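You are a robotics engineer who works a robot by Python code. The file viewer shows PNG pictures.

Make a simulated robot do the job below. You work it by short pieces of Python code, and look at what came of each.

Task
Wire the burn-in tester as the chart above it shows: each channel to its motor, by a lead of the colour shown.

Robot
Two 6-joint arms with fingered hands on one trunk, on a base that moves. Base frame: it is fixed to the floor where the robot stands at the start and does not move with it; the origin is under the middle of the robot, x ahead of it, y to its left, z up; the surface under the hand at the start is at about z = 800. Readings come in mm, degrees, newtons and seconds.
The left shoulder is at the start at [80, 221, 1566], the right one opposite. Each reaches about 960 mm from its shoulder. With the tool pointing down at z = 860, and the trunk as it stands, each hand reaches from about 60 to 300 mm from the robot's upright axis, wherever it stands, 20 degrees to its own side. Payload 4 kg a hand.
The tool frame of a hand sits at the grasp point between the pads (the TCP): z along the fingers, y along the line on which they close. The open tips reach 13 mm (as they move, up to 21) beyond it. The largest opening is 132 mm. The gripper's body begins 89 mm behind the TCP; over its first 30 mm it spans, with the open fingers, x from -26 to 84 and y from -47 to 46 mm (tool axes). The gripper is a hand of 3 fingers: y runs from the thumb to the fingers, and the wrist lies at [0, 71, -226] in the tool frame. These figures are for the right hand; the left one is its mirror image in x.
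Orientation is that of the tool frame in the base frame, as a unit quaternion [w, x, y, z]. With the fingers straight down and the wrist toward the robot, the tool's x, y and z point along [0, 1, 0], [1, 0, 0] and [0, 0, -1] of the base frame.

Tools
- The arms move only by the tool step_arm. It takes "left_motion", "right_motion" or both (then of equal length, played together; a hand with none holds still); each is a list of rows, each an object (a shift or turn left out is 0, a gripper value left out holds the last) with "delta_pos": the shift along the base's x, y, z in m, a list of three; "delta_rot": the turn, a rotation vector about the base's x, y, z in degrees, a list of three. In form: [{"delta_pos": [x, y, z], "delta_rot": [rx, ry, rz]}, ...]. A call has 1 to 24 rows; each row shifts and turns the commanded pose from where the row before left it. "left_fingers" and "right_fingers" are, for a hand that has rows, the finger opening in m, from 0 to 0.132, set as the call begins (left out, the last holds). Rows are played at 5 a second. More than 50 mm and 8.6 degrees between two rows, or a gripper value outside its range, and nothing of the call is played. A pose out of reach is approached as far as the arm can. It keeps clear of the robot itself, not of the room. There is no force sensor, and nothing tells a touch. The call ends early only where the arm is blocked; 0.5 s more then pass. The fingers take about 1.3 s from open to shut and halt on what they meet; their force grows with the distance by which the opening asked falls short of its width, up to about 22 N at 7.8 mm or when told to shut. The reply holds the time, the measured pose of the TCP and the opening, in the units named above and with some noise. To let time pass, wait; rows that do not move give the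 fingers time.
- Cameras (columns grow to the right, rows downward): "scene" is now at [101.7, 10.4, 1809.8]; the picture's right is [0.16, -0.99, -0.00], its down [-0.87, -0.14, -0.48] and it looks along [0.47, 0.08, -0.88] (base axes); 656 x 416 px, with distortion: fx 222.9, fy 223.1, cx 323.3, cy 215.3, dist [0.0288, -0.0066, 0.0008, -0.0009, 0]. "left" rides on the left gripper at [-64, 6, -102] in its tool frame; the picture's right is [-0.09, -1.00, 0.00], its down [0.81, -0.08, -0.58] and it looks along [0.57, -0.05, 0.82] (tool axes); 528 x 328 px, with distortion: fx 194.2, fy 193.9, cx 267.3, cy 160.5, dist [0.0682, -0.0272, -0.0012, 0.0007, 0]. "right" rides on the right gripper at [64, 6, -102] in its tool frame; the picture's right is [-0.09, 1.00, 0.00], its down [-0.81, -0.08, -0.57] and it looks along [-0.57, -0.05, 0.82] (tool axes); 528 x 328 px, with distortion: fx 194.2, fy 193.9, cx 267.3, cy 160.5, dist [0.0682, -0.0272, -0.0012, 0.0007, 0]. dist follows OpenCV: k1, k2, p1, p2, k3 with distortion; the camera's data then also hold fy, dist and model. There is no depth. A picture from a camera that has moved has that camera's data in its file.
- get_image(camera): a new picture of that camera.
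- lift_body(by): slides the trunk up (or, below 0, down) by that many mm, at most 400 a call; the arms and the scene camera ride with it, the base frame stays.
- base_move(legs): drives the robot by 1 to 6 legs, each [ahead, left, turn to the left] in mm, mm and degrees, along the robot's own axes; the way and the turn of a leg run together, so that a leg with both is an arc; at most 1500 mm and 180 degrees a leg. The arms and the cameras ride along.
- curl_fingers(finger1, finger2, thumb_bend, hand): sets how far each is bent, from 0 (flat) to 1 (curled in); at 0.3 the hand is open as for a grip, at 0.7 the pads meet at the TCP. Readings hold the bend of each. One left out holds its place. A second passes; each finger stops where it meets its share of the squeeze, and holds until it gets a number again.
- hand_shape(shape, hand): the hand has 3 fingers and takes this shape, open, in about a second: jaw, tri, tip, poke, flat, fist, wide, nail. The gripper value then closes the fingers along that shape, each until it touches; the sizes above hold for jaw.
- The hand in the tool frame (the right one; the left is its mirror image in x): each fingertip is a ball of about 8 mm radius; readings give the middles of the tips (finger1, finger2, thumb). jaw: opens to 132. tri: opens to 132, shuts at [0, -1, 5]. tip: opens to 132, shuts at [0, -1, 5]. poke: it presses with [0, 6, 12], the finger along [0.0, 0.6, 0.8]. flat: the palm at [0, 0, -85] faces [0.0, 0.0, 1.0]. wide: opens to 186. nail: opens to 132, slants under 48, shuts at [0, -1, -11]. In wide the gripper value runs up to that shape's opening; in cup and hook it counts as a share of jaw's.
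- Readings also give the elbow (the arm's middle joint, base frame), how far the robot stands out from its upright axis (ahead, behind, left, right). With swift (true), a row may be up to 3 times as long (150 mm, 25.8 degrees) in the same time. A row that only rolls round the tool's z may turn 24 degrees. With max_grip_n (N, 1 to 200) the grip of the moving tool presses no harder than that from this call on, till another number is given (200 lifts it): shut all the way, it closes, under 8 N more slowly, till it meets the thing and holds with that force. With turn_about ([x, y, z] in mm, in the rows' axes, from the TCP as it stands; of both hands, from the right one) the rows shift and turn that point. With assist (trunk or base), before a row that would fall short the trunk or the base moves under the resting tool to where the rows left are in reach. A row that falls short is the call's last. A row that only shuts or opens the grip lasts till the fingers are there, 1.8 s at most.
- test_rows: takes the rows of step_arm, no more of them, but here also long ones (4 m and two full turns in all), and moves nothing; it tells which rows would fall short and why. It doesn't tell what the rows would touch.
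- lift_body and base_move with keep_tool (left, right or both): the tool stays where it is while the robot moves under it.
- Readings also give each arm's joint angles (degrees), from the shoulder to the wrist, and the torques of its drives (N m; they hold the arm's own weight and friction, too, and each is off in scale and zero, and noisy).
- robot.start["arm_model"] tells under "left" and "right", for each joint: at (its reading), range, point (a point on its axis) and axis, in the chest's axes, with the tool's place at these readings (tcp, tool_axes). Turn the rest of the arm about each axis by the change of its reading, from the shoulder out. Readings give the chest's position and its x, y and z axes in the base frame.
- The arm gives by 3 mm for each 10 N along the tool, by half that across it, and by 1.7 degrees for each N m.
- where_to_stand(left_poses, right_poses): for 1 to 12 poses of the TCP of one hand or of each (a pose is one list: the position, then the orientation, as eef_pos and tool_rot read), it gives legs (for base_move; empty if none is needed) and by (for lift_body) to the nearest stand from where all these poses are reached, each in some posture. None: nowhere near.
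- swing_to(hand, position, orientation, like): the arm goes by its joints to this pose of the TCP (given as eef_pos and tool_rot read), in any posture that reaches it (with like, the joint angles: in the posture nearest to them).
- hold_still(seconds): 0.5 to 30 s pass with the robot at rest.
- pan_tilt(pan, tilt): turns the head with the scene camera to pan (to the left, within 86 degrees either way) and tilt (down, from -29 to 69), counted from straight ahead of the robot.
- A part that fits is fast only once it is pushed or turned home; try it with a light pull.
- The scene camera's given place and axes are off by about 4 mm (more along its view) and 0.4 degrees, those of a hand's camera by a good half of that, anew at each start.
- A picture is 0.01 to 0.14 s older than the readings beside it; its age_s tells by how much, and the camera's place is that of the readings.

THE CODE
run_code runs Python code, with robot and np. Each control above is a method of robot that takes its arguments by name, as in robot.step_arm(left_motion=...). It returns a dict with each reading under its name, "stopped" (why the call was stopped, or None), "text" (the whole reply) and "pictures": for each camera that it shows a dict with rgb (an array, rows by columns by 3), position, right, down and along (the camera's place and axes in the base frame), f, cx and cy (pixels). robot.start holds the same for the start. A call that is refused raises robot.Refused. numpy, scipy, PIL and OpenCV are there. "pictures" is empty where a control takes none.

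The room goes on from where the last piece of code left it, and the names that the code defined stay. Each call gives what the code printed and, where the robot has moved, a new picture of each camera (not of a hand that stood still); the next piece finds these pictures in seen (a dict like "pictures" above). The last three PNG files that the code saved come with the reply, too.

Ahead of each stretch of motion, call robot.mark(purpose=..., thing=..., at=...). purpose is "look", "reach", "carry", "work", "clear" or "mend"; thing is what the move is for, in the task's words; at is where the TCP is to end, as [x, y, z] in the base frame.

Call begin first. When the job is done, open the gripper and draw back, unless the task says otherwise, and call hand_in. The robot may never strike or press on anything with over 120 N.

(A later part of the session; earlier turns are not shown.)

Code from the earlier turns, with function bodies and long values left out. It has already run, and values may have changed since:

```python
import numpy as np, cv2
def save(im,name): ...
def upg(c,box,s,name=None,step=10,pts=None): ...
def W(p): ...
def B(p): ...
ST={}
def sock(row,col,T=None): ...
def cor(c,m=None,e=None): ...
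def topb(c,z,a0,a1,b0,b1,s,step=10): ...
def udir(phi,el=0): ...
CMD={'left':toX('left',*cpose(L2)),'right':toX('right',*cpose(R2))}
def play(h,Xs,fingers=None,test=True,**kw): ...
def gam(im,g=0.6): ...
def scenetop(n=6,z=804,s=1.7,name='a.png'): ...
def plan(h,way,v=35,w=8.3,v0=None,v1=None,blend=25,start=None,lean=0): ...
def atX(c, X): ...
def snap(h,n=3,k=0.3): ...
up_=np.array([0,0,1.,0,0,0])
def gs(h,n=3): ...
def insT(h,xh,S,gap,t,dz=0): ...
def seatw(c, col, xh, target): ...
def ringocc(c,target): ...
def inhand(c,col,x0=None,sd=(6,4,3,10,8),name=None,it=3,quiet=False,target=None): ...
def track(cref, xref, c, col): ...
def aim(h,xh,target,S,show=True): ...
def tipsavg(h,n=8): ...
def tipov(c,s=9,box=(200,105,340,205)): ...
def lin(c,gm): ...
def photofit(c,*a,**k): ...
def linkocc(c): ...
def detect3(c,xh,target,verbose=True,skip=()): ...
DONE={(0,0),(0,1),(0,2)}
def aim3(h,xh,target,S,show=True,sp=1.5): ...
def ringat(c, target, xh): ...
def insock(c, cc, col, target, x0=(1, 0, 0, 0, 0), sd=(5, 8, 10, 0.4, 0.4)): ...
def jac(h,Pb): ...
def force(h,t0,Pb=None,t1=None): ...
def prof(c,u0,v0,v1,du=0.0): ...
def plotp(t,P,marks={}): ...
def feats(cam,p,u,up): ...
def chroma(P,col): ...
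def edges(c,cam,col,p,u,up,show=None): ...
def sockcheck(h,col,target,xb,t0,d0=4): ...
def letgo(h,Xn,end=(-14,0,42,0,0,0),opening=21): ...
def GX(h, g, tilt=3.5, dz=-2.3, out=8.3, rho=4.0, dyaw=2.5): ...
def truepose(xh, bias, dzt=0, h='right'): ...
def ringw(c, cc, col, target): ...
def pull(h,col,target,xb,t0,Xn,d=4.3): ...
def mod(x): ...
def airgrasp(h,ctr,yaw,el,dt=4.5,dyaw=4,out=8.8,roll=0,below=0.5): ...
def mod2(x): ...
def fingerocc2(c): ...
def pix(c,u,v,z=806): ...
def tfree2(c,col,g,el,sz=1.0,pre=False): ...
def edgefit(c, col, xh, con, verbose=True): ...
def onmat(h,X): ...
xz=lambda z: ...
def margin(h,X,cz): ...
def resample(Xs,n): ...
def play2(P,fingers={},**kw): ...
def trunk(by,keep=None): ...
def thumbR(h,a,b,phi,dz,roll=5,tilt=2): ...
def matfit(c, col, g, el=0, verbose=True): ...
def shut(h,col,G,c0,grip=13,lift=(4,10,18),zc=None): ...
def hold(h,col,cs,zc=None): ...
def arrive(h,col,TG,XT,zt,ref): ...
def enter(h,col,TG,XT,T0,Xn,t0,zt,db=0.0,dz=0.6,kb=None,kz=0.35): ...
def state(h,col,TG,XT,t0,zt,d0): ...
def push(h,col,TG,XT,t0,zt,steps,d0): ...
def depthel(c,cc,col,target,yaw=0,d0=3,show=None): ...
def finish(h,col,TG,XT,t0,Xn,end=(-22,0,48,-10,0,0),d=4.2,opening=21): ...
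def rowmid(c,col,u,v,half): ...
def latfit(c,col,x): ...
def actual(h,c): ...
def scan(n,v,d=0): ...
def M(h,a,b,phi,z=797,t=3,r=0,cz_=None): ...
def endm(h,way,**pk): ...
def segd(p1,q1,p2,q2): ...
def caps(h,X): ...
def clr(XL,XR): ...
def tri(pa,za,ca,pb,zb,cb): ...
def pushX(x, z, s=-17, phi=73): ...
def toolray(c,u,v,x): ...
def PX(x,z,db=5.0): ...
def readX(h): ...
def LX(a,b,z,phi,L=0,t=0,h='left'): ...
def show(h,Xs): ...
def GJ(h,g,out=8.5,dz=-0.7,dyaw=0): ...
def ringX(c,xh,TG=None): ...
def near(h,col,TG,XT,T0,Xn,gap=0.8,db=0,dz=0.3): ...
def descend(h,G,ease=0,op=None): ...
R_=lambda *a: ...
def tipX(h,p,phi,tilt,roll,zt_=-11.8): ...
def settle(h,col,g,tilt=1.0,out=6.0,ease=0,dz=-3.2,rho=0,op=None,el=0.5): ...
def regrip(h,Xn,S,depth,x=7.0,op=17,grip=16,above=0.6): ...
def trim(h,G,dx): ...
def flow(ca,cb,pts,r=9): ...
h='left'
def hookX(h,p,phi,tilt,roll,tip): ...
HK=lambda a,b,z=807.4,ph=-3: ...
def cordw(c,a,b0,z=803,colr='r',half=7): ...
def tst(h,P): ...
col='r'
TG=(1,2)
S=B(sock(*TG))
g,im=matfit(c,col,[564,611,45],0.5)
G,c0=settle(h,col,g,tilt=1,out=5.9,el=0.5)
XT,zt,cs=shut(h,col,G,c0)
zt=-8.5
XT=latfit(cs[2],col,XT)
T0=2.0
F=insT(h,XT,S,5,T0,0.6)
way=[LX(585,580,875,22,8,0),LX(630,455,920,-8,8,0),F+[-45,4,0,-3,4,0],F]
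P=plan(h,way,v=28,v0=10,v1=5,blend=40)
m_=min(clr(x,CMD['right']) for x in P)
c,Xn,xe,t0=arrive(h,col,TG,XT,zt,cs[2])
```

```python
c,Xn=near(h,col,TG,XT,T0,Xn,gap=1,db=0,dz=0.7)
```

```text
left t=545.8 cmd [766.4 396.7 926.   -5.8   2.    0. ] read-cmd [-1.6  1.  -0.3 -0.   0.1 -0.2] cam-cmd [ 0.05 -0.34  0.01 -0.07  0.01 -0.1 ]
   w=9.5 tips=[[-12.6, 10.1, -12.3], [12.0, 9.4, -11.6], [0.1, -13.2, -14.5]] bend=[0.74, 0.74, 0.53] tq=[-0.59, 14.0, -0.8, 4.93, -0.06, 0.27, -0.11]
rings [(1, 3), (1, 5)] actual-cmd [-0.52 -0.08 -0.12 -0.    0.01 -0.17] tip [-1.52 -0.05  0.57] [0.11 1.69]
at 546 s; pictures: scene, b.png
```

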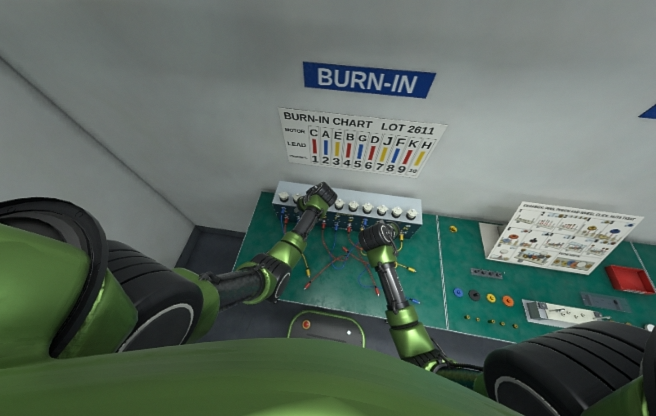

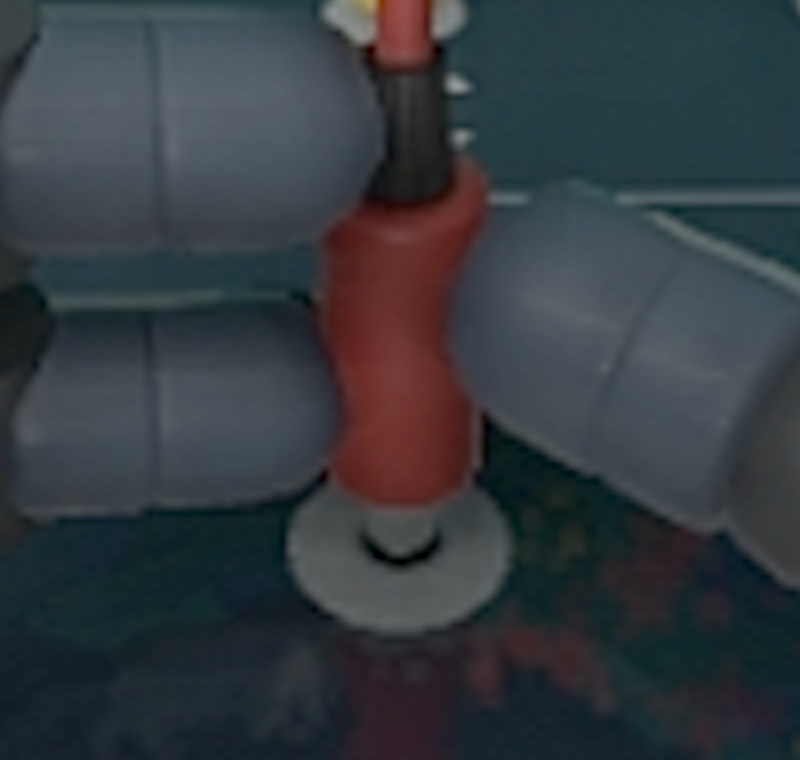

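```python
c,Xn,x=push(h,col,TG,XT,t0,zt,[(2,0,0.0),(4.2,0,0.1)],2)
```

```text
left t=546.4 cmd [770.6 396.7 926.1  -5.8   2.    0. ] read-cmd [-1.9  0.3 -1.  -0.1  0.  -0.1] cam-cmd [-0.98 -0.29 -0.42 -0.14  0.06 -0.03]
   w=9.5 tips=[[-12.6, 10.1, -12.3], [12.0, 9.4, -11.6], [0.1, -13.2, -14.5]] bend=[0.74, 0.74, 0.53] tq=[0.32, 15.62, -0.08, 6.04, -0.5, 0.98, 0.25]
rings [(1, 3), (1, 5)] actual [769.1 397.1 925.8  -5.9   2.1  -0.1] -cmd [-1.6  0.4 -0.3 -0.1  0.1 -0.1]
force by hand [ 4.3  0.4 -0.3] resid [-0.6  -0.07 -0.29 -0.06 -0.02  0.04]
edges: depth 1.7 el 2.5 resid [ 0.05 -0.15  0.  ] front only 1.2
tip [1.62 0.34 0.56] [0.06 1.75]
edgefit [ 5.01 -1.56 -8.46 -5.95  0.43] tip z -8.3 [ 0.04 -0.13  0.01 -0.  ]
at 546 s; pictures: scene, left, b.png
```

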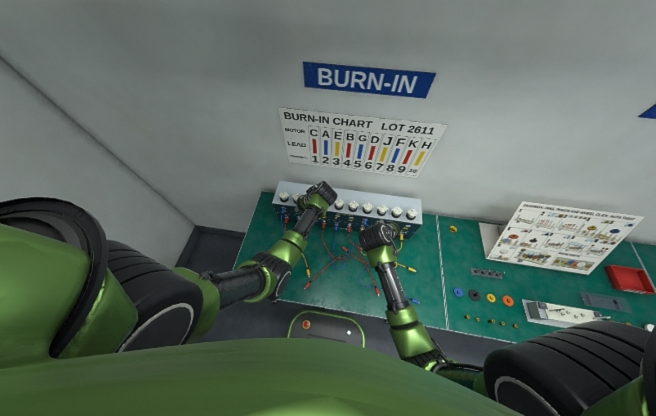

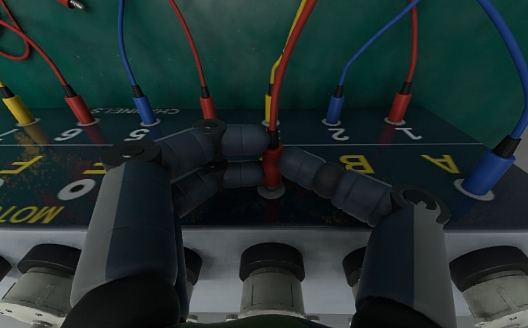

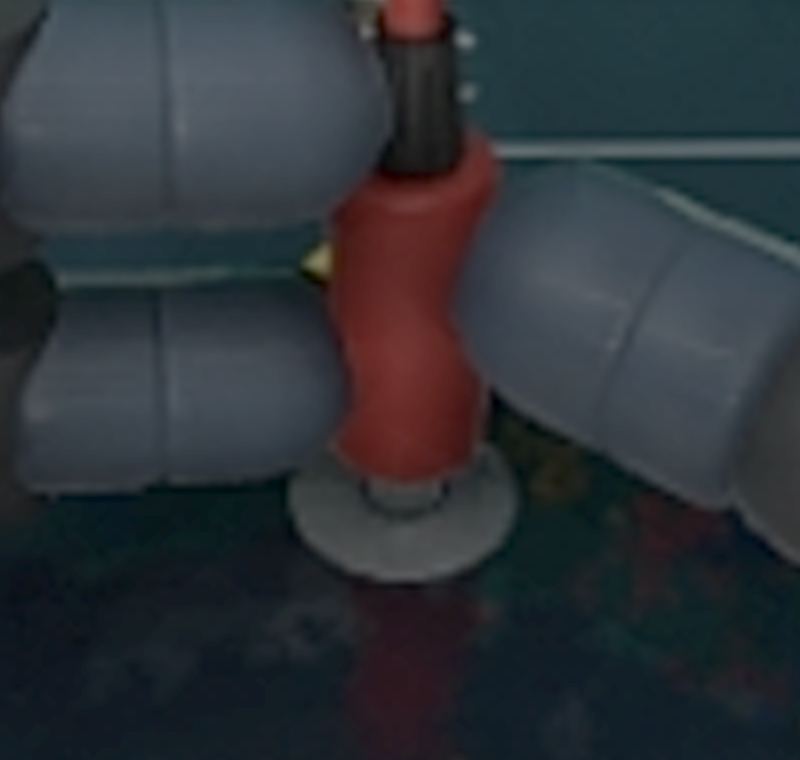

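```python
c,Xn,x=push(h,col,TG,XT,t0,zt,[(2,-0.2,0),(4,-0.2,0.1),(6.2,-0.2,0.1)],5.5)
```

```text
left t=547.6 cmd [776.8 396.5 926.2  -5.8   2.    0. ] read-cmd [-2.5  0.  -2.  -0.   0.  -0.1] cam-cmd [-2.08 -0.26 -0.44 -0.09  0.05 -0.1 ]
   w=9.5 tips=[[-12.6, 10.1, -12.3], [12.0, 9.4, -11.6], [0.1, -12.0, -14.9]] bend=[0.74, 0.74, 0.53] tq=[0.04, 17.51, -0.19, 6.41, -0.65, 1.44, 0.42]
rings [(1, 5), (1, 3)] actual [774.7 396.7 925.4  -5.9   2.1  -0.1] -cmd [-2.1  0.1 -0.8 -0.   0.1 -0.1]
force by hand [ 6.5  0.2 -0.1] resid [-0.3  -0.53  0.03 -0.02 -0.03  0.05]
edges: depth 6.4 el 3.5 resid [ 0.06 -0.18  0.  ] front only 5.9
tip [ 7.27 -0.07  0.15] [0.07 1.73]
edgefit [ 4.28 -1.56 -8.57 -5.95 -0.95] tip z -8.9 [ 0.05 -0.16  0.01 -0.  ]
at 548 s; pictures: scene, left, b.png
```

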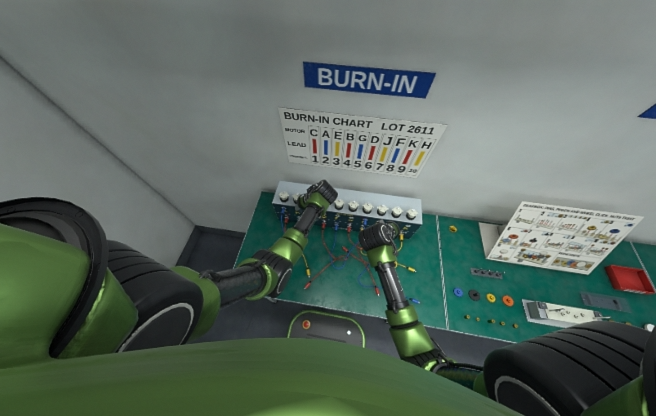

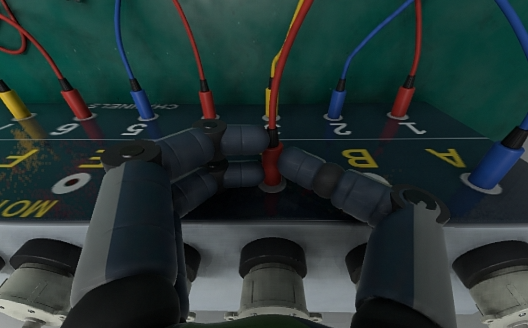

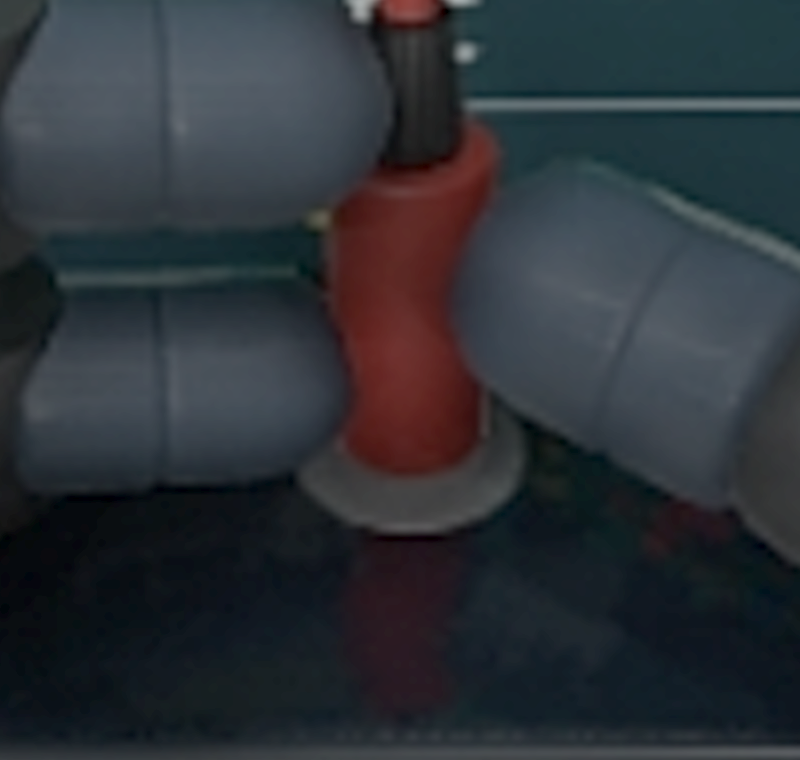

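```python
c,Xn,x=push(h,col,TG,XT,t0,zt,[(2,0,0.4),(3.8,0,0.6)],8); seatw(c,col,XT+[-1.4,0,0,0,0],TG)
```

```text
left t=548.4 cmd [780.6 396.5 926.8  -5.8   2.    0. ] read-cmd [-5.4  0.5 -1.5 -0.1  0.  -0.1] cam-cmd [-4.35  2.17 -1.43  0.   -0.03 -0.03]
   w=9.6 tips=[[-12.6, 10.1, -12.3], [12.0, 9.4, -11.6], [0.1, -12.0, -14.9]] bend=[0.74, 0.74, 0.53] tq=[0.61, 20.13, -0.1, 6.84, -0.86, 2.04, 0.79]
rings [(1, 5), (1, 3)] actual [776.5 396.6 925.7  -5.8   2.   -0.1] -cmd [-4.1  0.  -1.1  0.1 -0.  -0.1]
force by hand [10.   0.6 -0.9] resid [-0.43 -1.45  0.28 -0.07  0.05 -0.03]
edges: depth 7.8 el 1.8 resid [ 0.06 -0.17  0.01] front only 7.5
tip [ 9.11 -0.12  0.42] [0.17 1.66]
edgefit [ 4.01 -1.56 -8.48 -5.95  0.36] tip z -8.3 [ 0.06 -0.2   0.01 -0.  ]
ring shows 4.28 mm
at 548 s; pictures: scene, b.png
```

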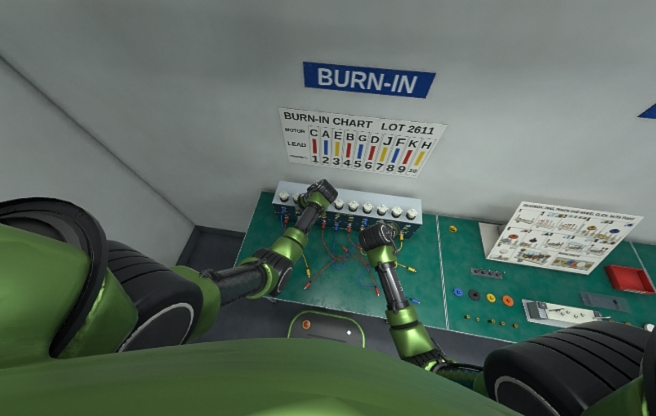

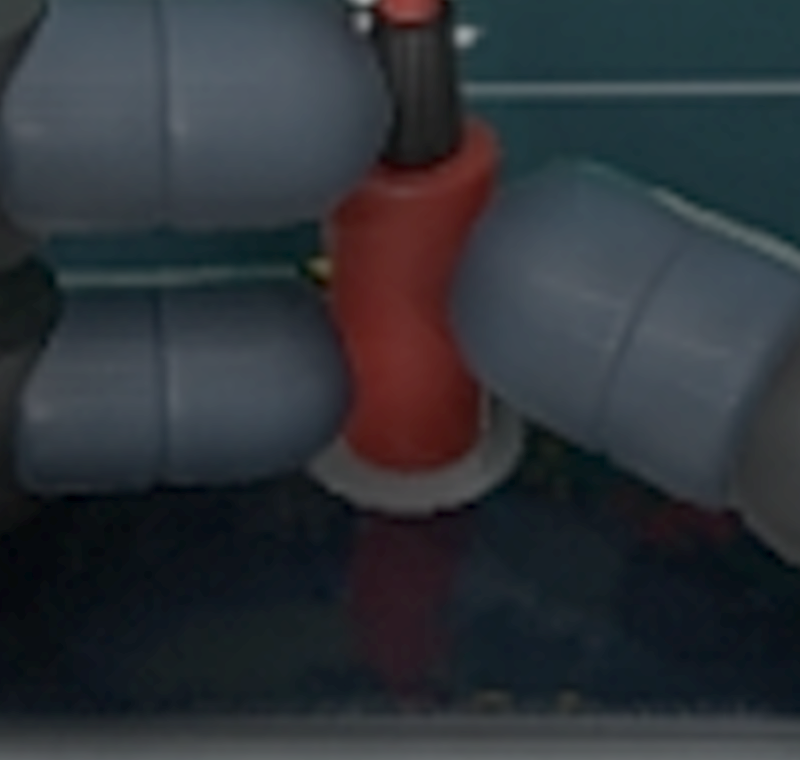

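```python
regrip(h,Xn,S,7.8,x=7.0)
c=gs(h,5); XT2,_=inhand(c,col,np.r_[7,-1.5,-10.5,-6,1]); XT2=edgefit(c,col,XT2,xz(-10.7))
c,Xn2,x=sockcheck(h,col,TG,XT2,t0,8); seatw(c,col,XT2,TG)
```

```text
left t=551.3 cmd [774.  397.4 923.9  -5.8   2.    0. ] read-cmd [-0.8 -0.1 -1.  -0.   0.1 -0.2] cam-cmd [ 0.89  0.67 -1.55 -0.02  0.1  -0.12]
   w=7.5 tips=[[-12.1, 9.9, -12.5], [11.9, 10.6, -11.1], [0.9, -12.4, -13.2]] bend=[0.74, 0.73, 0.55] tq=[-2.77, 14.18, -0.48, 5.23, 0.2, 0.12, 0.06]
inhand [  6.26  -0.7  -10.6   -7.     0.24] rms 10.1
edgefit [  6.87  -0.7  -10.65  -7.     0.39] tip z -10.5 [ 0.09 -0.29  0.02 -0.  ]
left t=551.3 cmd [774.  397.4 923.9  -5.8   2.    0. ] read-cmd [-0.8 -0.1 -1.  -0.   0.1 -0.2] cam-cmd [ 0.89  0.67 -1.55 -0.02  0.1  -0.12]
   w=7.5 tips=[[-12.1, 9.9, -12.5], [11.9, 10.6, -11.1], [0.9, -12.4, -13.2]] bend=[0.74, 0.73, 0.55] tq=[-2.77, 14.18, -0.48, 5.23, 0.2, 0.12, 0.06]
rings [(1, 3), (1, 5)] actual [774.5 397.6 923.5  -5.8   2.1  -0.2] -cmd [ 0.5  0.3 -0.3 -0.   0.1 -0.2]
force by hand [-0.6 -2.7  2.2] resid [ 0.64  0.13  0.28  0.01  0.13 -0.17]
edges: depth 8.4 el 1.8 resid [ 0.09 -0.27  0.01] front only 8.2
ring shows 3.75 mm
at 551 s; pictures: scene, b.png
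```

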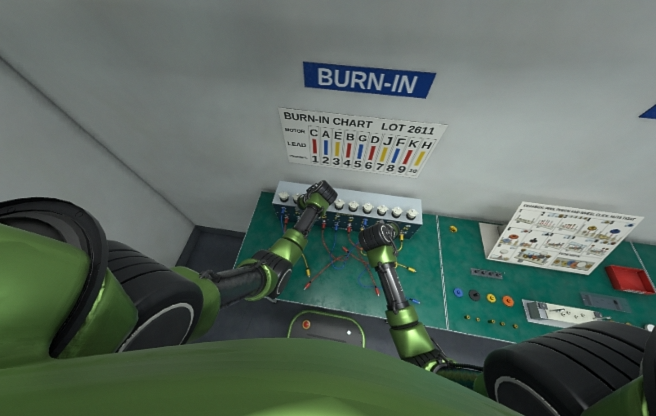

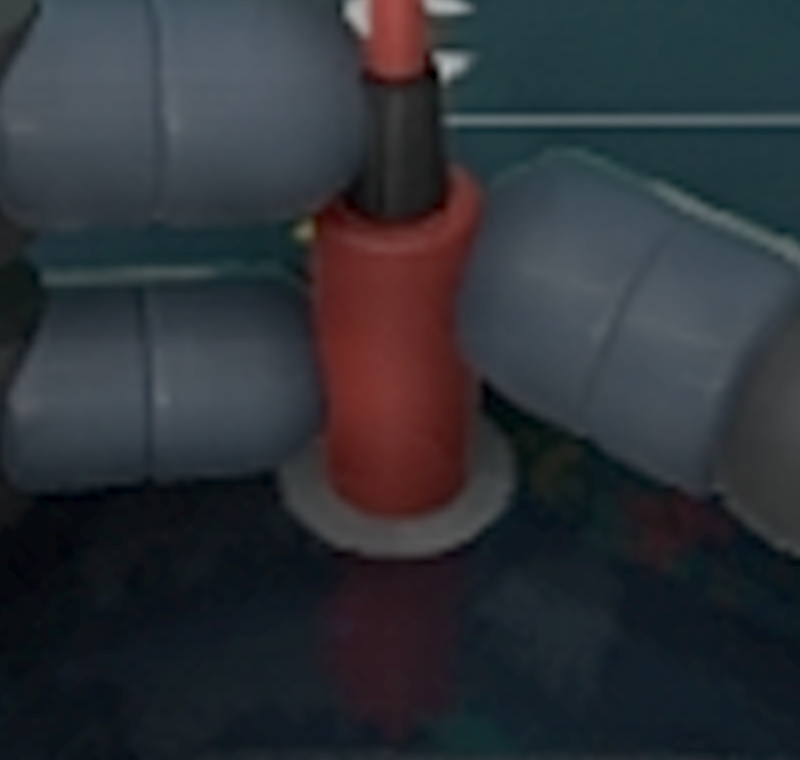

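```python
XT=XT2; zt=-10.7
c,Xn,x=push(h,col,TG,XT,t0,zt,[(2.2,0,0.2),(4.6,0,0.5)],8); w1=seatw(c,col,XT,TG)
c,Xn2,x=pull(h,col,TG,XT,t0,Xn,d=3.3); w=seatw(c,col,XT,TG)
```

```text
left t=552.0 cmd [778.6 397.4 924.4  -5.8   2.    0. ] read-cmd [-4.9 -0.4 -1.4 -0.  -0.1 -0.2] cam-cmd [-3.1   0.54 -0.29  0.   -0.18 -0.15]
   w=7.4 tips=[[-12.1, 9.9, -11.4], [11.9, 10.6, -11.1], [0.9, -12.4, -13.2]] bend=[0.74, 0.73, 0.55] tq=[-1.4, 18.5, 0.52, 6.62, -0.33, 1.53, 0.47]
rings [(1, 3), (1, 5)] actual [774.9 397.5 923.6  -5.8   1.8  -0.2] -cmd [-3.7  0.1 -0.7  0.  -0.2 -0.2]
force by hand [ 6.3 -1.9  0.9] resid [ 0.12 -0.73  0.31  0.01  0.02 -0.01]
edges: depth 8.5 el 1.8 resid [ 0.07 -0.22  0.01] front only 8.3
tip [8.66 0.18 0.45] [1.19 1.39]
edgefit [  6.37  -0.7  -10.65  -7.     0.47] tip z -10.5 [ 0.07 -0.22  0.02 -0.  ]
ring shows 3.92 mm
left t=552.9 cmd [771.6 397.5 922.8  -5.8   2.    0. ] read-cmd [ 1.2 -0.8  0.2 -0.   0.1  0. ] cam-cmd [ 2.39 -0.79  0.12 -0.09  0.13  0.15]
   w=7.4 tips=[[-12.1, 9.9, -11.4], [12.2, 10.0, -11.0], [0.9, -12.4, -13.2]] bend=[0.74, 0.74, 0.55] tq=[-3.11, 12.13, -0.58, 5.25, 0.56, -0.69, -0.37]
rings [(1, 3), (1, 5)] actual [774.1 397.1 923.5  -5.8   2.1   0. ] -cmd [ 2.5 -0.4  0.7  0.   0.1  0. ]
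force by hand [-5.4 -3.6  4.6] resid [ 0.18  0.63 -0.12 -0.02  0.07 -0.11]
edges: depth 8.3 el 1.3 resid [ 0.1  -0.3   0.02] front only 8.1
ring shows 4.02 mm
at 553 s; pictures: scene, b.png
```

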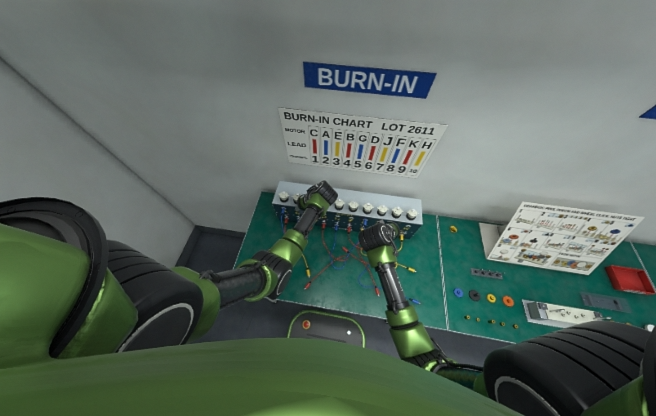

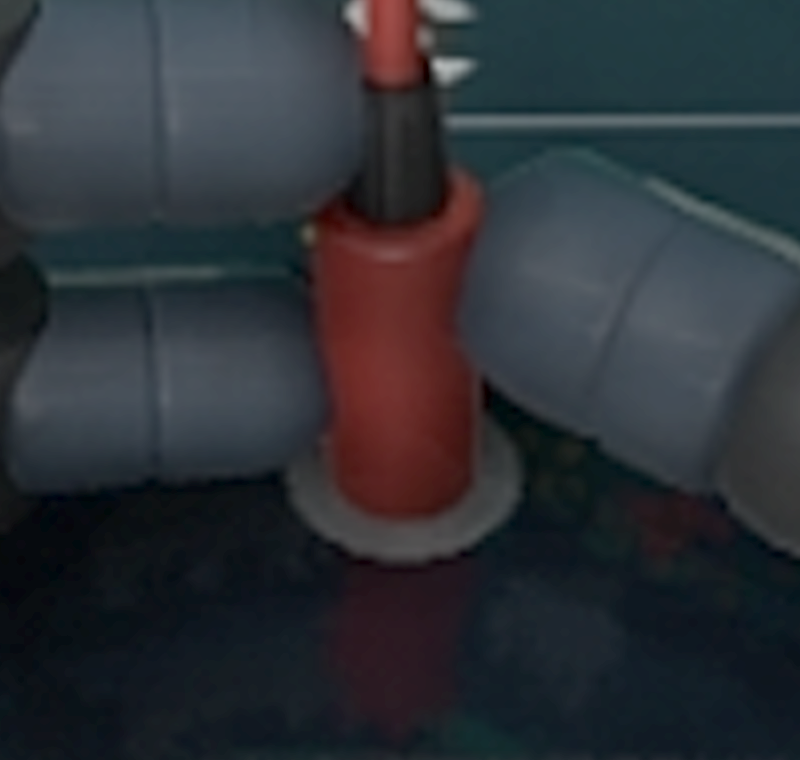

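```python
DONE.add(TG); letgo(h,Xn2,(-34,-6,42,0,4,0),21)
c=snap(h,6); cs_=scenetop(n=10)
save(gam(upg(c,(0,0,528,200),2.8,step=0),0.7),'b.png')
```

```text
left t=554.7 cmd [739.6 391.5 965.5  -5.8   6.    0. ] read-cmd [-0.2 -1.4 -0.8  0.1  0.  -0.2] cam-cmd [ 1.04  0.16  0.31  0.03  0.01 -0.03]
   w=20.6 tips=[[-11.8, 18.6, -11.0], [11.4, 18.8, -10.8], [-0.1, -18.6, -11.7]] bend=[0.69, 0.69, 0.48] tq=[-0.73, 12.32, -0.56, 5.62, -0.06, 0.05, -0.09]
at 555 s; pictures: scene, left, a.png, b.png
```

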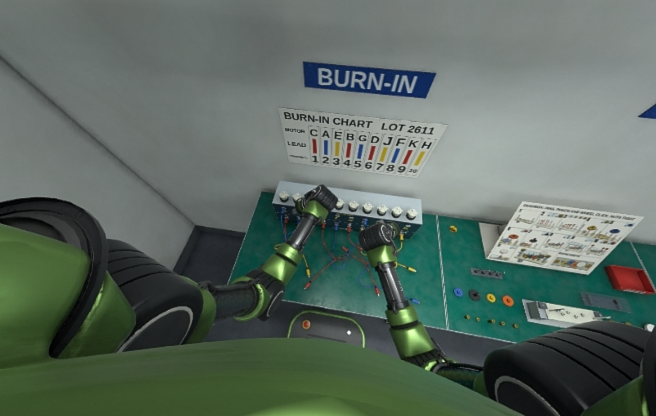

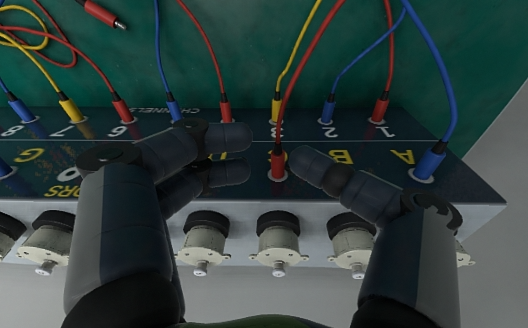

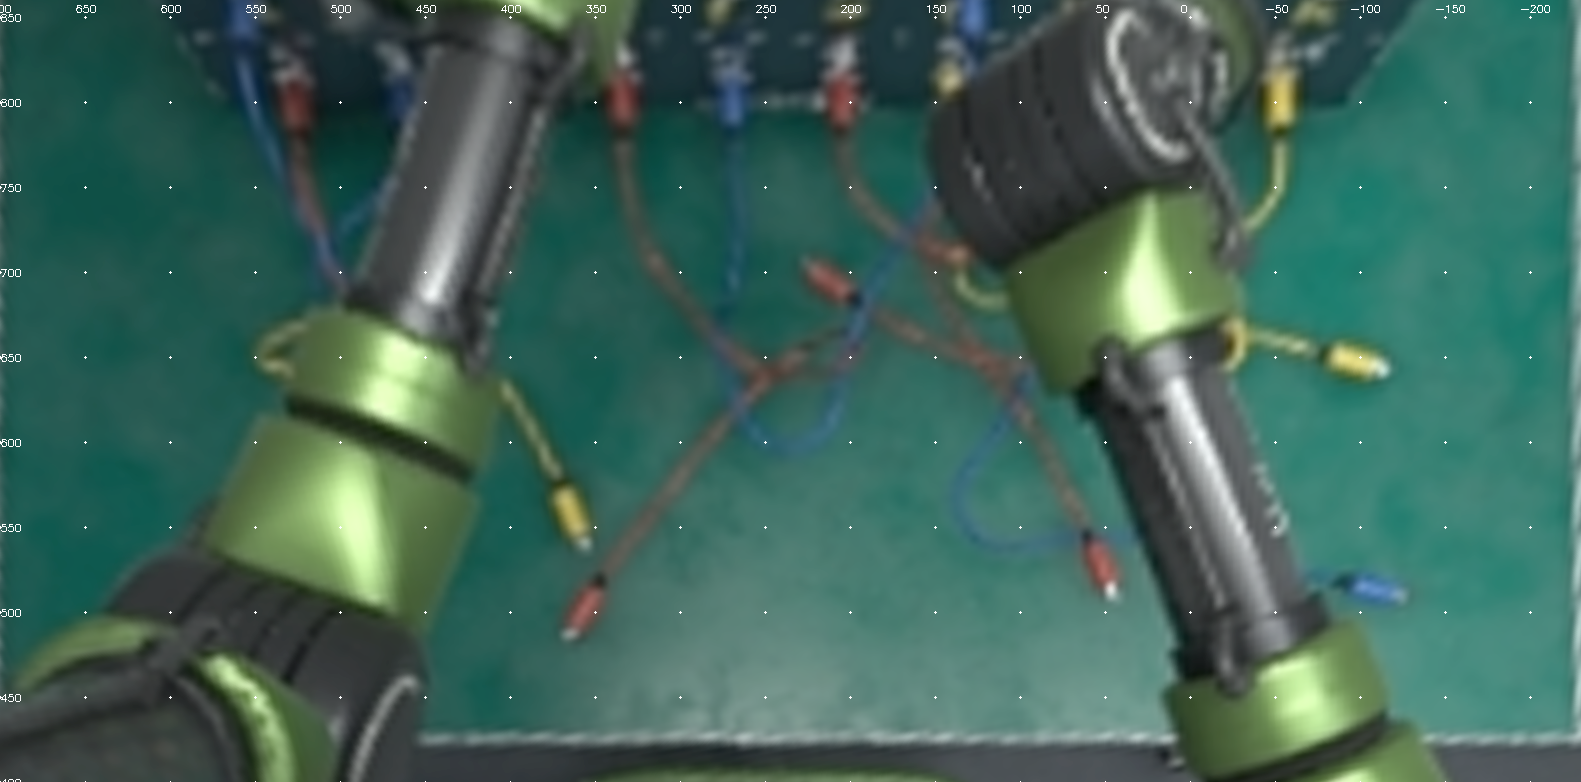

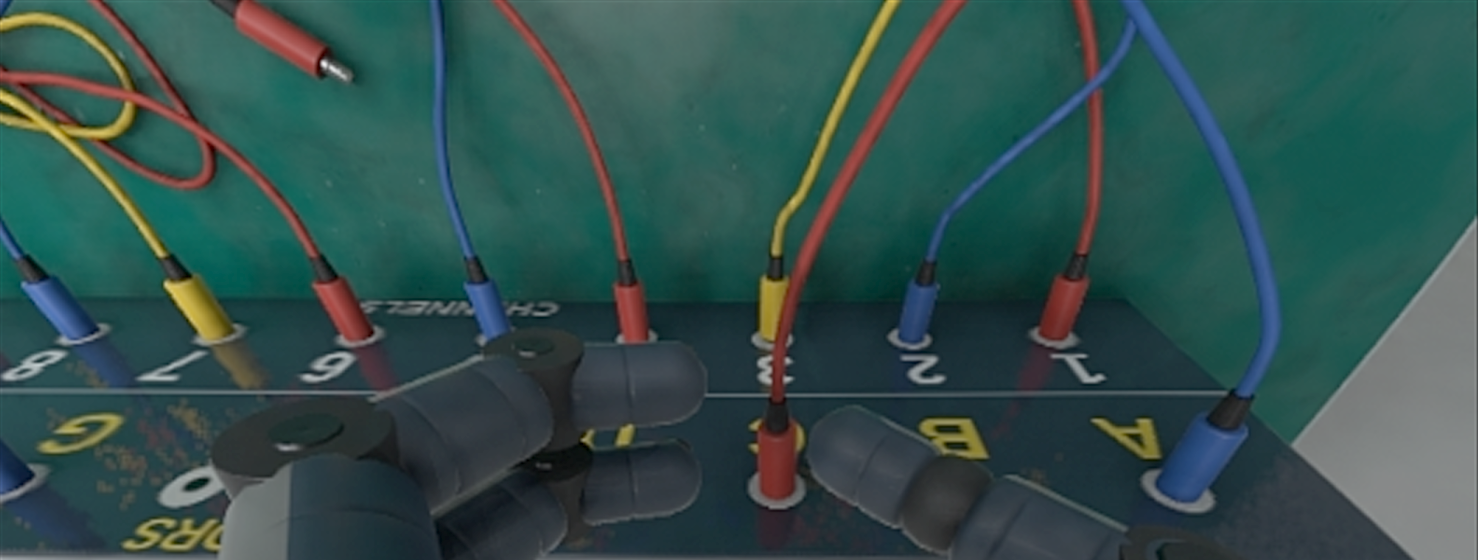

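```python
poses=[('right',690,210,797,60,1),('right',697,222,830,60,1),('right',778,337,926,4,2),('right',778,275,926,4,2),('right',558,370,797,-152,1),('right',558,370,825,-152,1),('right',600,230,840,-100,1),('left',660,640,930,-5,16)]
for p in poses: print(p,[M(p[0],p[1],p[2],p[4],z=p[3],t=p[5],cz_=z) for z in (1490,1505,1520,1535,1550)])
```

```text
('right', 690, 210, 797, 60, 1) ['50(e 75)', '52(e 71)', '55(e 68)', '57(e 63)', '57(e 59)']
('right', 697, 222, 830, 60, 1) ['45(e 80)', '48(e 77)', '50(e 73)', '52(e 70)', '54(e 66)']
('right', 778, 337, 926, 4, 2) ['11(e 42)', '14(e 37)', '17(e 30)', '16(e 18)', '--']
('right', 778, 275, 926, 4, 2) ['8(e 58)', '10(e 54)', '12(e 51)', '15(e 46)', '18(e 42)']
('right', 558, 370, 797, -152, 1) ['43(e 72)', '45(e 68)', '47(e 64)', '49(e 59)', '52(e 54)']
('right', 558, 370, 825, -152, 1) ['39(e 78)', '41(e 75)', '43(e 71)', '45(e 67)', '47(e 63)']
('right', 600, 230, 840, -100, 1) ['--', '--', '2(e 72)', '5(e 69)', '7(e 65)']
('left', 660, 640, 930, -5, 16) ['36(e111)', '38(e109)', '41(e106)', '43(e104)', '46(e101)']
at 555 s; pictures: none, as the robot has not moved
```

```python
PK=np.array([665,635,988,-5,16,0.])
P=plan('left',[[712,470,980,-5,10,0],PK],v=42); assert show('left',P)
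robot.mark(purpose='clear',thing='left hand out of the right arm\'s way',at=W(PK[:3]).round().tolist())
play('left',P)
robot.mark(purpose='reach',thing='free plug of the red lead in channel 6',at=W([690,210,797]).round().tolist())
trunk(1515-ST['chest position'][2])
h='right'; col='r'; TG=(1,3); S=B(sock(*TG))
cr2=snap(h,8); cs_=scenetop(n=10); save(gam(topb(cor(cr2),803,560,800,100,420,4,step=20),0.75),'b.png')
```

```text
8 rows, margins [19, 20, 22, 26, 31, 35, 40, 40, 40] err 0.0
trunk 1571.3 -> 1518.6 None
right t=558.3 cmd [690.  105.  942.3  35.   14.7  -6.3] read-cmd [ 0.6 -1.4 -0.8 -0.5 -0.2 -0. ] cam-cmd [ 1.01 -1.29  0.83 -0.47 -0.17 -0.17]
   w=21.7 tips=[[11.6, 18.8, -11.0], [-11.7, 18.1, -11.0], [-0.2, -18.9, -11.3]] bend=[0.69, 0.7, 0.48] tq=[-0.46, 6.84, -0.92, 6.72, -0.56, 0.41, 0.14]
at 558 s; pictures: scene, right, left, a.png, b.png
```

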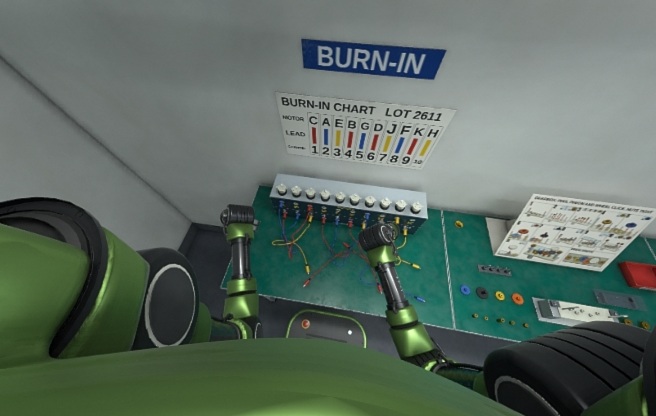

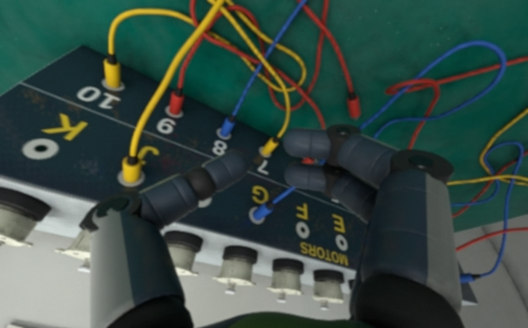

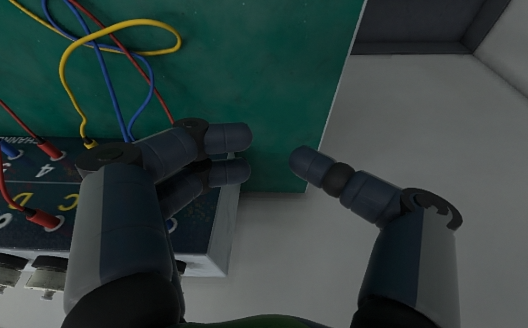

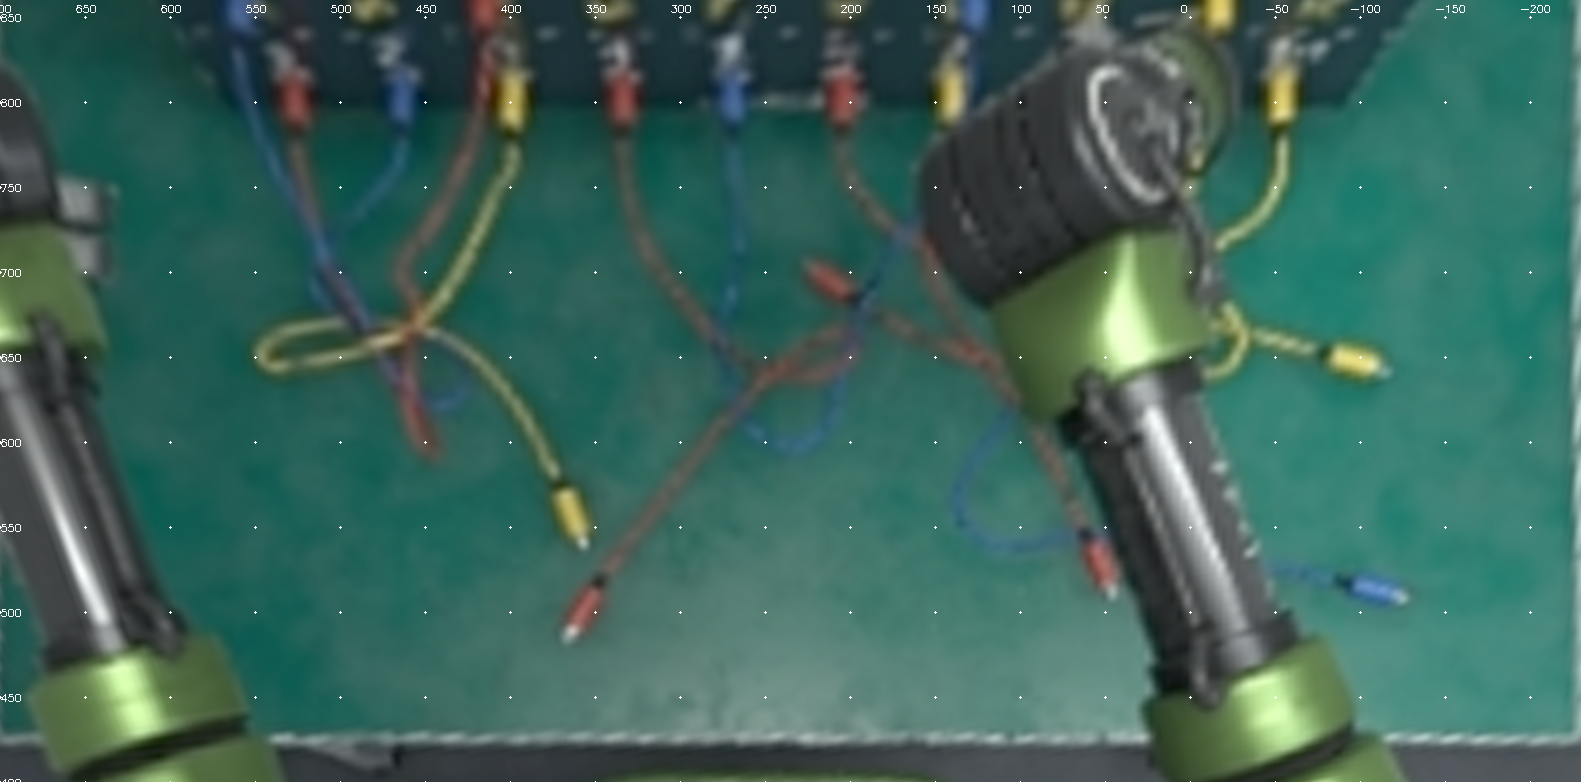

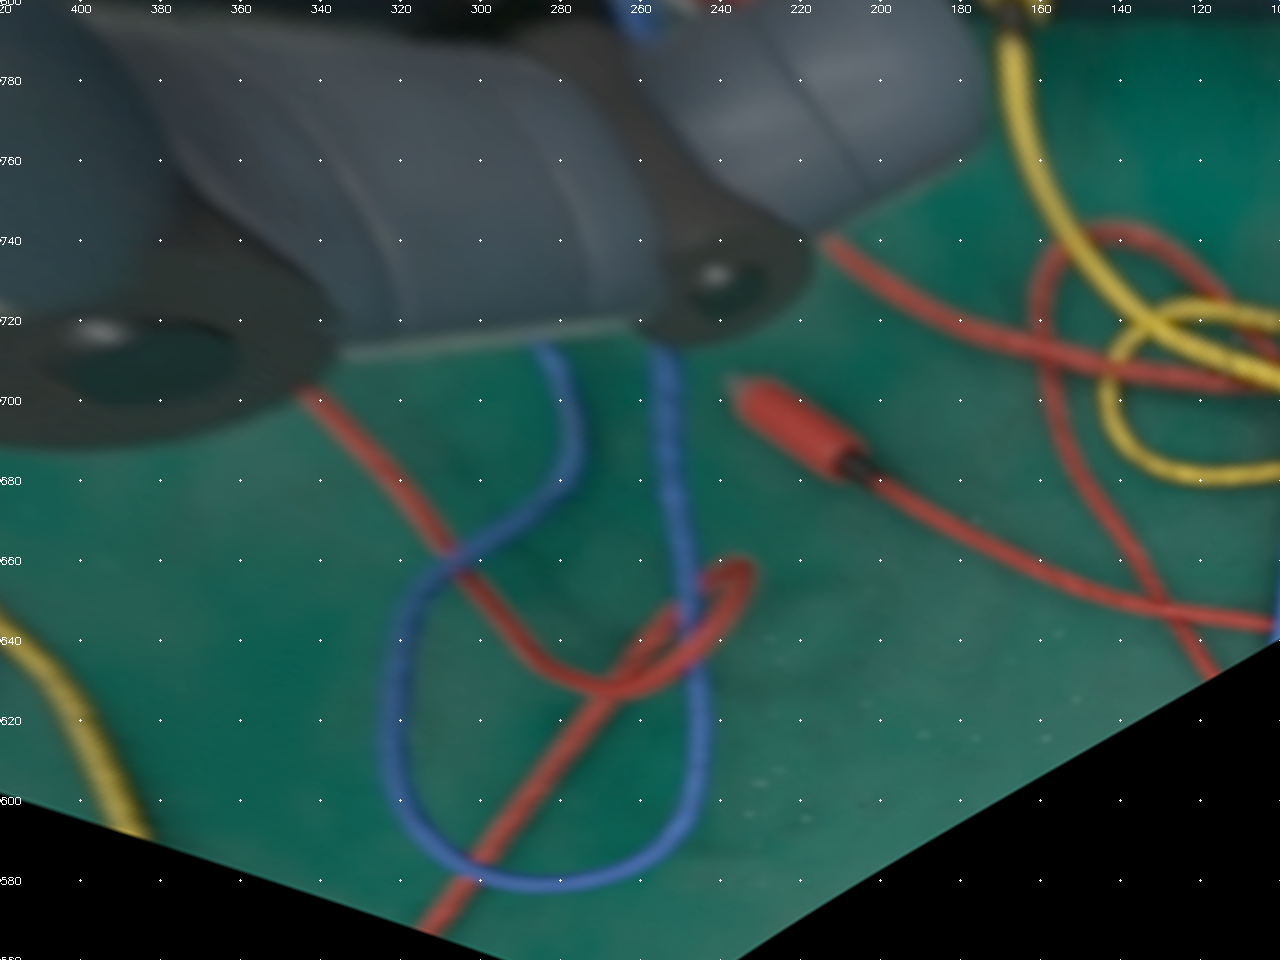

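```python
def stereo(c1,p1,z1,c2,p2,z2,off2=(0,0)):
    o1=B(np.array(cor(c1)['position'])); o2=B(np.array(cor(c2)['position'])); p2=np.array(p2,float)+off2
    p2=np.vstack([a+(b-a)*s for a,b in zip(p2[:-1],p2[1:]) for s in np.linspace(0,1,20)]); out=[]
    for p in p1:
        best=None
        for z in np.arange(800,940,1.):
            q=o1+(np.r_[p,z1]-o1)*(o1[2]-z)/(o1[2]-z1); r=o2+(q-o2)*(o2[2]-z2)/(o2[2]-z); d=np.linalg.norm(p2-r[:2],axis=1).min()
            if best is None or d<best[0]: best=(d,q)
        out.append(np.r_[best[1],best[0]])
    return np.array(out).round(0)
print(B(np.array(cor(cr2)['position'])),B(np.array(cor(cs_)['position'])))
im=gam(topb(cor(cs_),803,560,800,100,420,4,step=20),0.75); save(im,'a.png')
```

```text
[ 607.83   66.71 1024.99] [ 313.52  253.67 1761.9 ]
at 558 s; pictures: a.png
```

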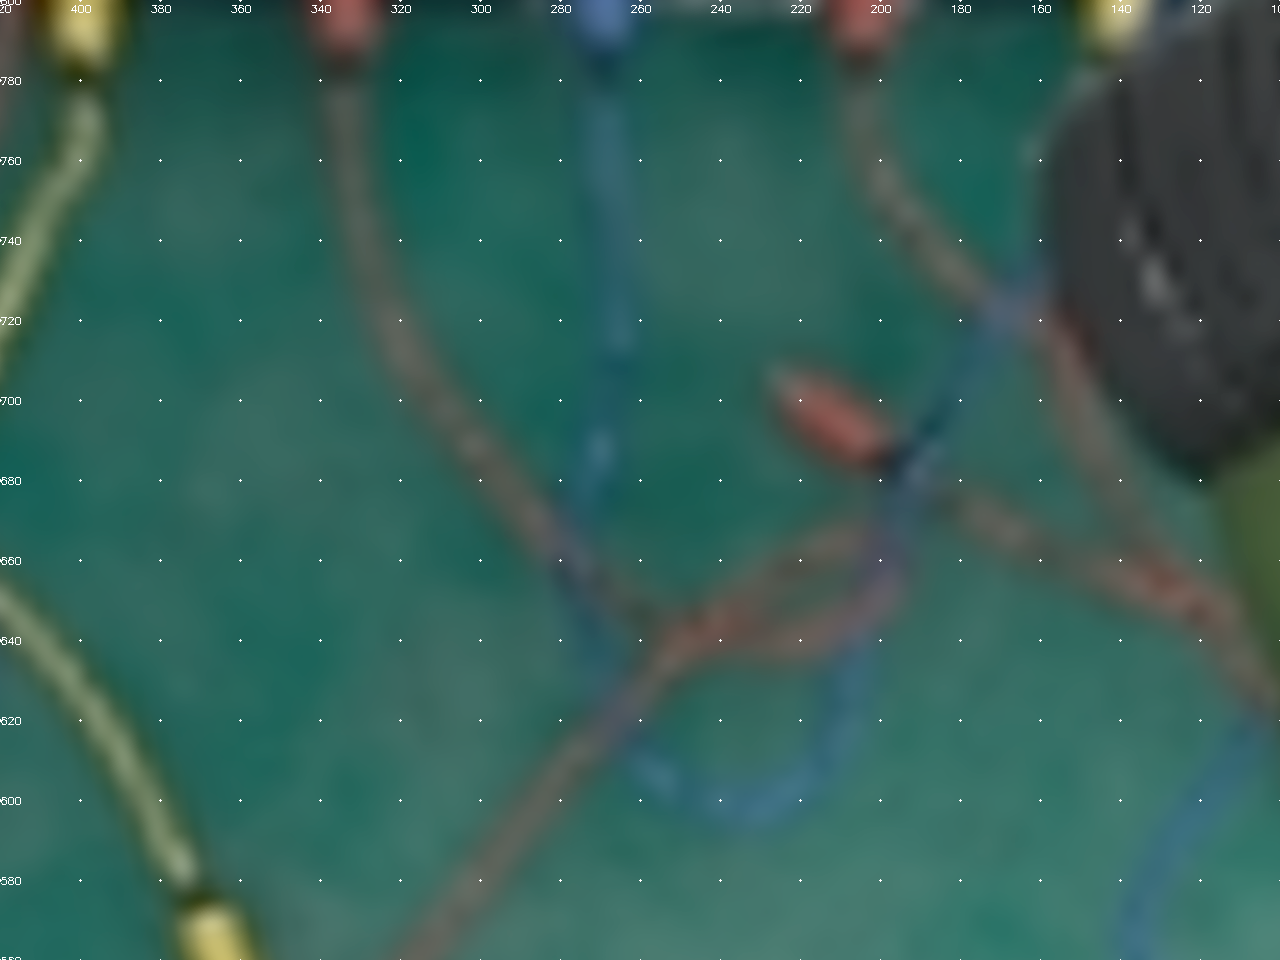

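```python
off=(-3,6)
Gs=stereo(cr2,[(712,254),(690,252),(665,249),(640,246),(615,244),(590,252),(579,285),(600,319),(640,319),(660,306)],803,cs_,[(750,150),(730,161),(700,182),(680,193),(660,200),(635,206),(610,214),(597,235),(608,258),(640,273),(660,279),(680,273)],803,off)
Ru=stereo(cr2,[(700,342),(660,306),(635,285),(628,265),(638,246),(650,235),(658,235)],803,cs_,[(720,322),(690,302),(660,275),(642,250),(638,225),(643,207),(655,195),(666,203)],803,off)
Rl=stereo(cr2,[(655,241),(645,253),(630,266),(610,281)],803,cs_,[(666,203),(660,220),(648,238),(632,255),(610,277),(580,303)],803,off)
def rel(P,G): 
    d=P[:,:2]-G[:2]; return np.c_[P[:,:3],d@udir(G[3])[:2],d@udir(G[3]+90)[:2]].round(0)
for ph in (60,):
    G=GX(h,[693,218,ph-3],tilt=1,rho=0,dyaw=3,out=5.6,dz=-3.2); print(G)
    for nm,P_ in (('G lead',Gs),('red upper',Ru),('red lower',Rl)): print(nm); print(rel(P_,G))
```

```text
[689.77 213.61 793.61  60.     1.     0.  ]
G lead
[[674. 187. 883. -31.   0.]
 [665. 195. 871. -29.  12.]
 [651. 204. 858. -28.  29.]
 [633. 210. 848. -32.  47.]
 [614. 215. 839. -37.  66.]
 [591. 237. 821. -29.  97.]
 [587. 222. 867. -44.  93.]
 [603. 216. 894. -41.  76.]
 [626. 210. 899. -35.  53.]
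 [638. 206. 896. -32.  41.]]
red upper
[[691. 315. 825.  88.  50.]
 [655. 284. 823.  44.  65.]
 [632. 258. 830.  10.  72.]
 [623. 213. 861. -34.  58.]
 [631. 207. 851. -35.  48.]
 [643. 206. 841. -30.  37.]
 [651. 210. 836. -23.  32.]]
red lower
[[650. 222. 827. -13.  39.]
 [642. 240. 818.  -1.  55.]
 [629. 257. 813.   7.  74.]
 [610. 279. 805.  17. 102.]]
at 558 s; pictures: none, as the robot has not moved
```

```python
fw=np.r_[udir(G[3])[:2],0,0,0,0]
way=[R_(698,215,935,58,6,1),G+fw*13+up_*85,G+fw*12+up_*26,G+fw*3+up_*16]
P=plan(h,way,v=26,v1=7,blend=20); assert show(h,P); print(min(clr(CMD['left'],x) for x in P))
play(h,P,fingers=20)
c=snap(h,5); g,im=matfit(c,col,[693,218,57],0.5); save(im,'b.png'); save(gam(upg(c,(130,0,528,260),3,step=0),0.7),'a.png'); tq0=list(ST['right_joint torques'])
```

```text
11 rows, margins [39, 39, 39, 39, 39, 40, 41, 43, 47, 50, 51, 52] err 0.0
213
right t=560.9 cmd [691.3 216.2 809.6  60.    1.    0. ] read-cmd [-1.  -0.3 -0.5 -0.1 -0.   0. ] cam-cmd [-0.55 -0.19  0.18  0.08 -0.03  0.04]
   w=21.7 tips=[[11.6, 18.8, -11.0], [-11.7, 18.1, -11.0], [-0.2, -18.9, -11.3]] bend=[0.69, 0.7, 0.48] tq=[-0.8, 10.39, -0.91, 6.08, -0.48, 0.19, 0.13]
on mat [690.38 216.32  56.57   2.93  -0.32] z 805.7 rms 3.1
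matfit [691.03 217.31  56.57 805.67   0.75] [-0.01  0.02 -0.  ]
at 561 s; pictures: scene, right, b.png, a.png
```

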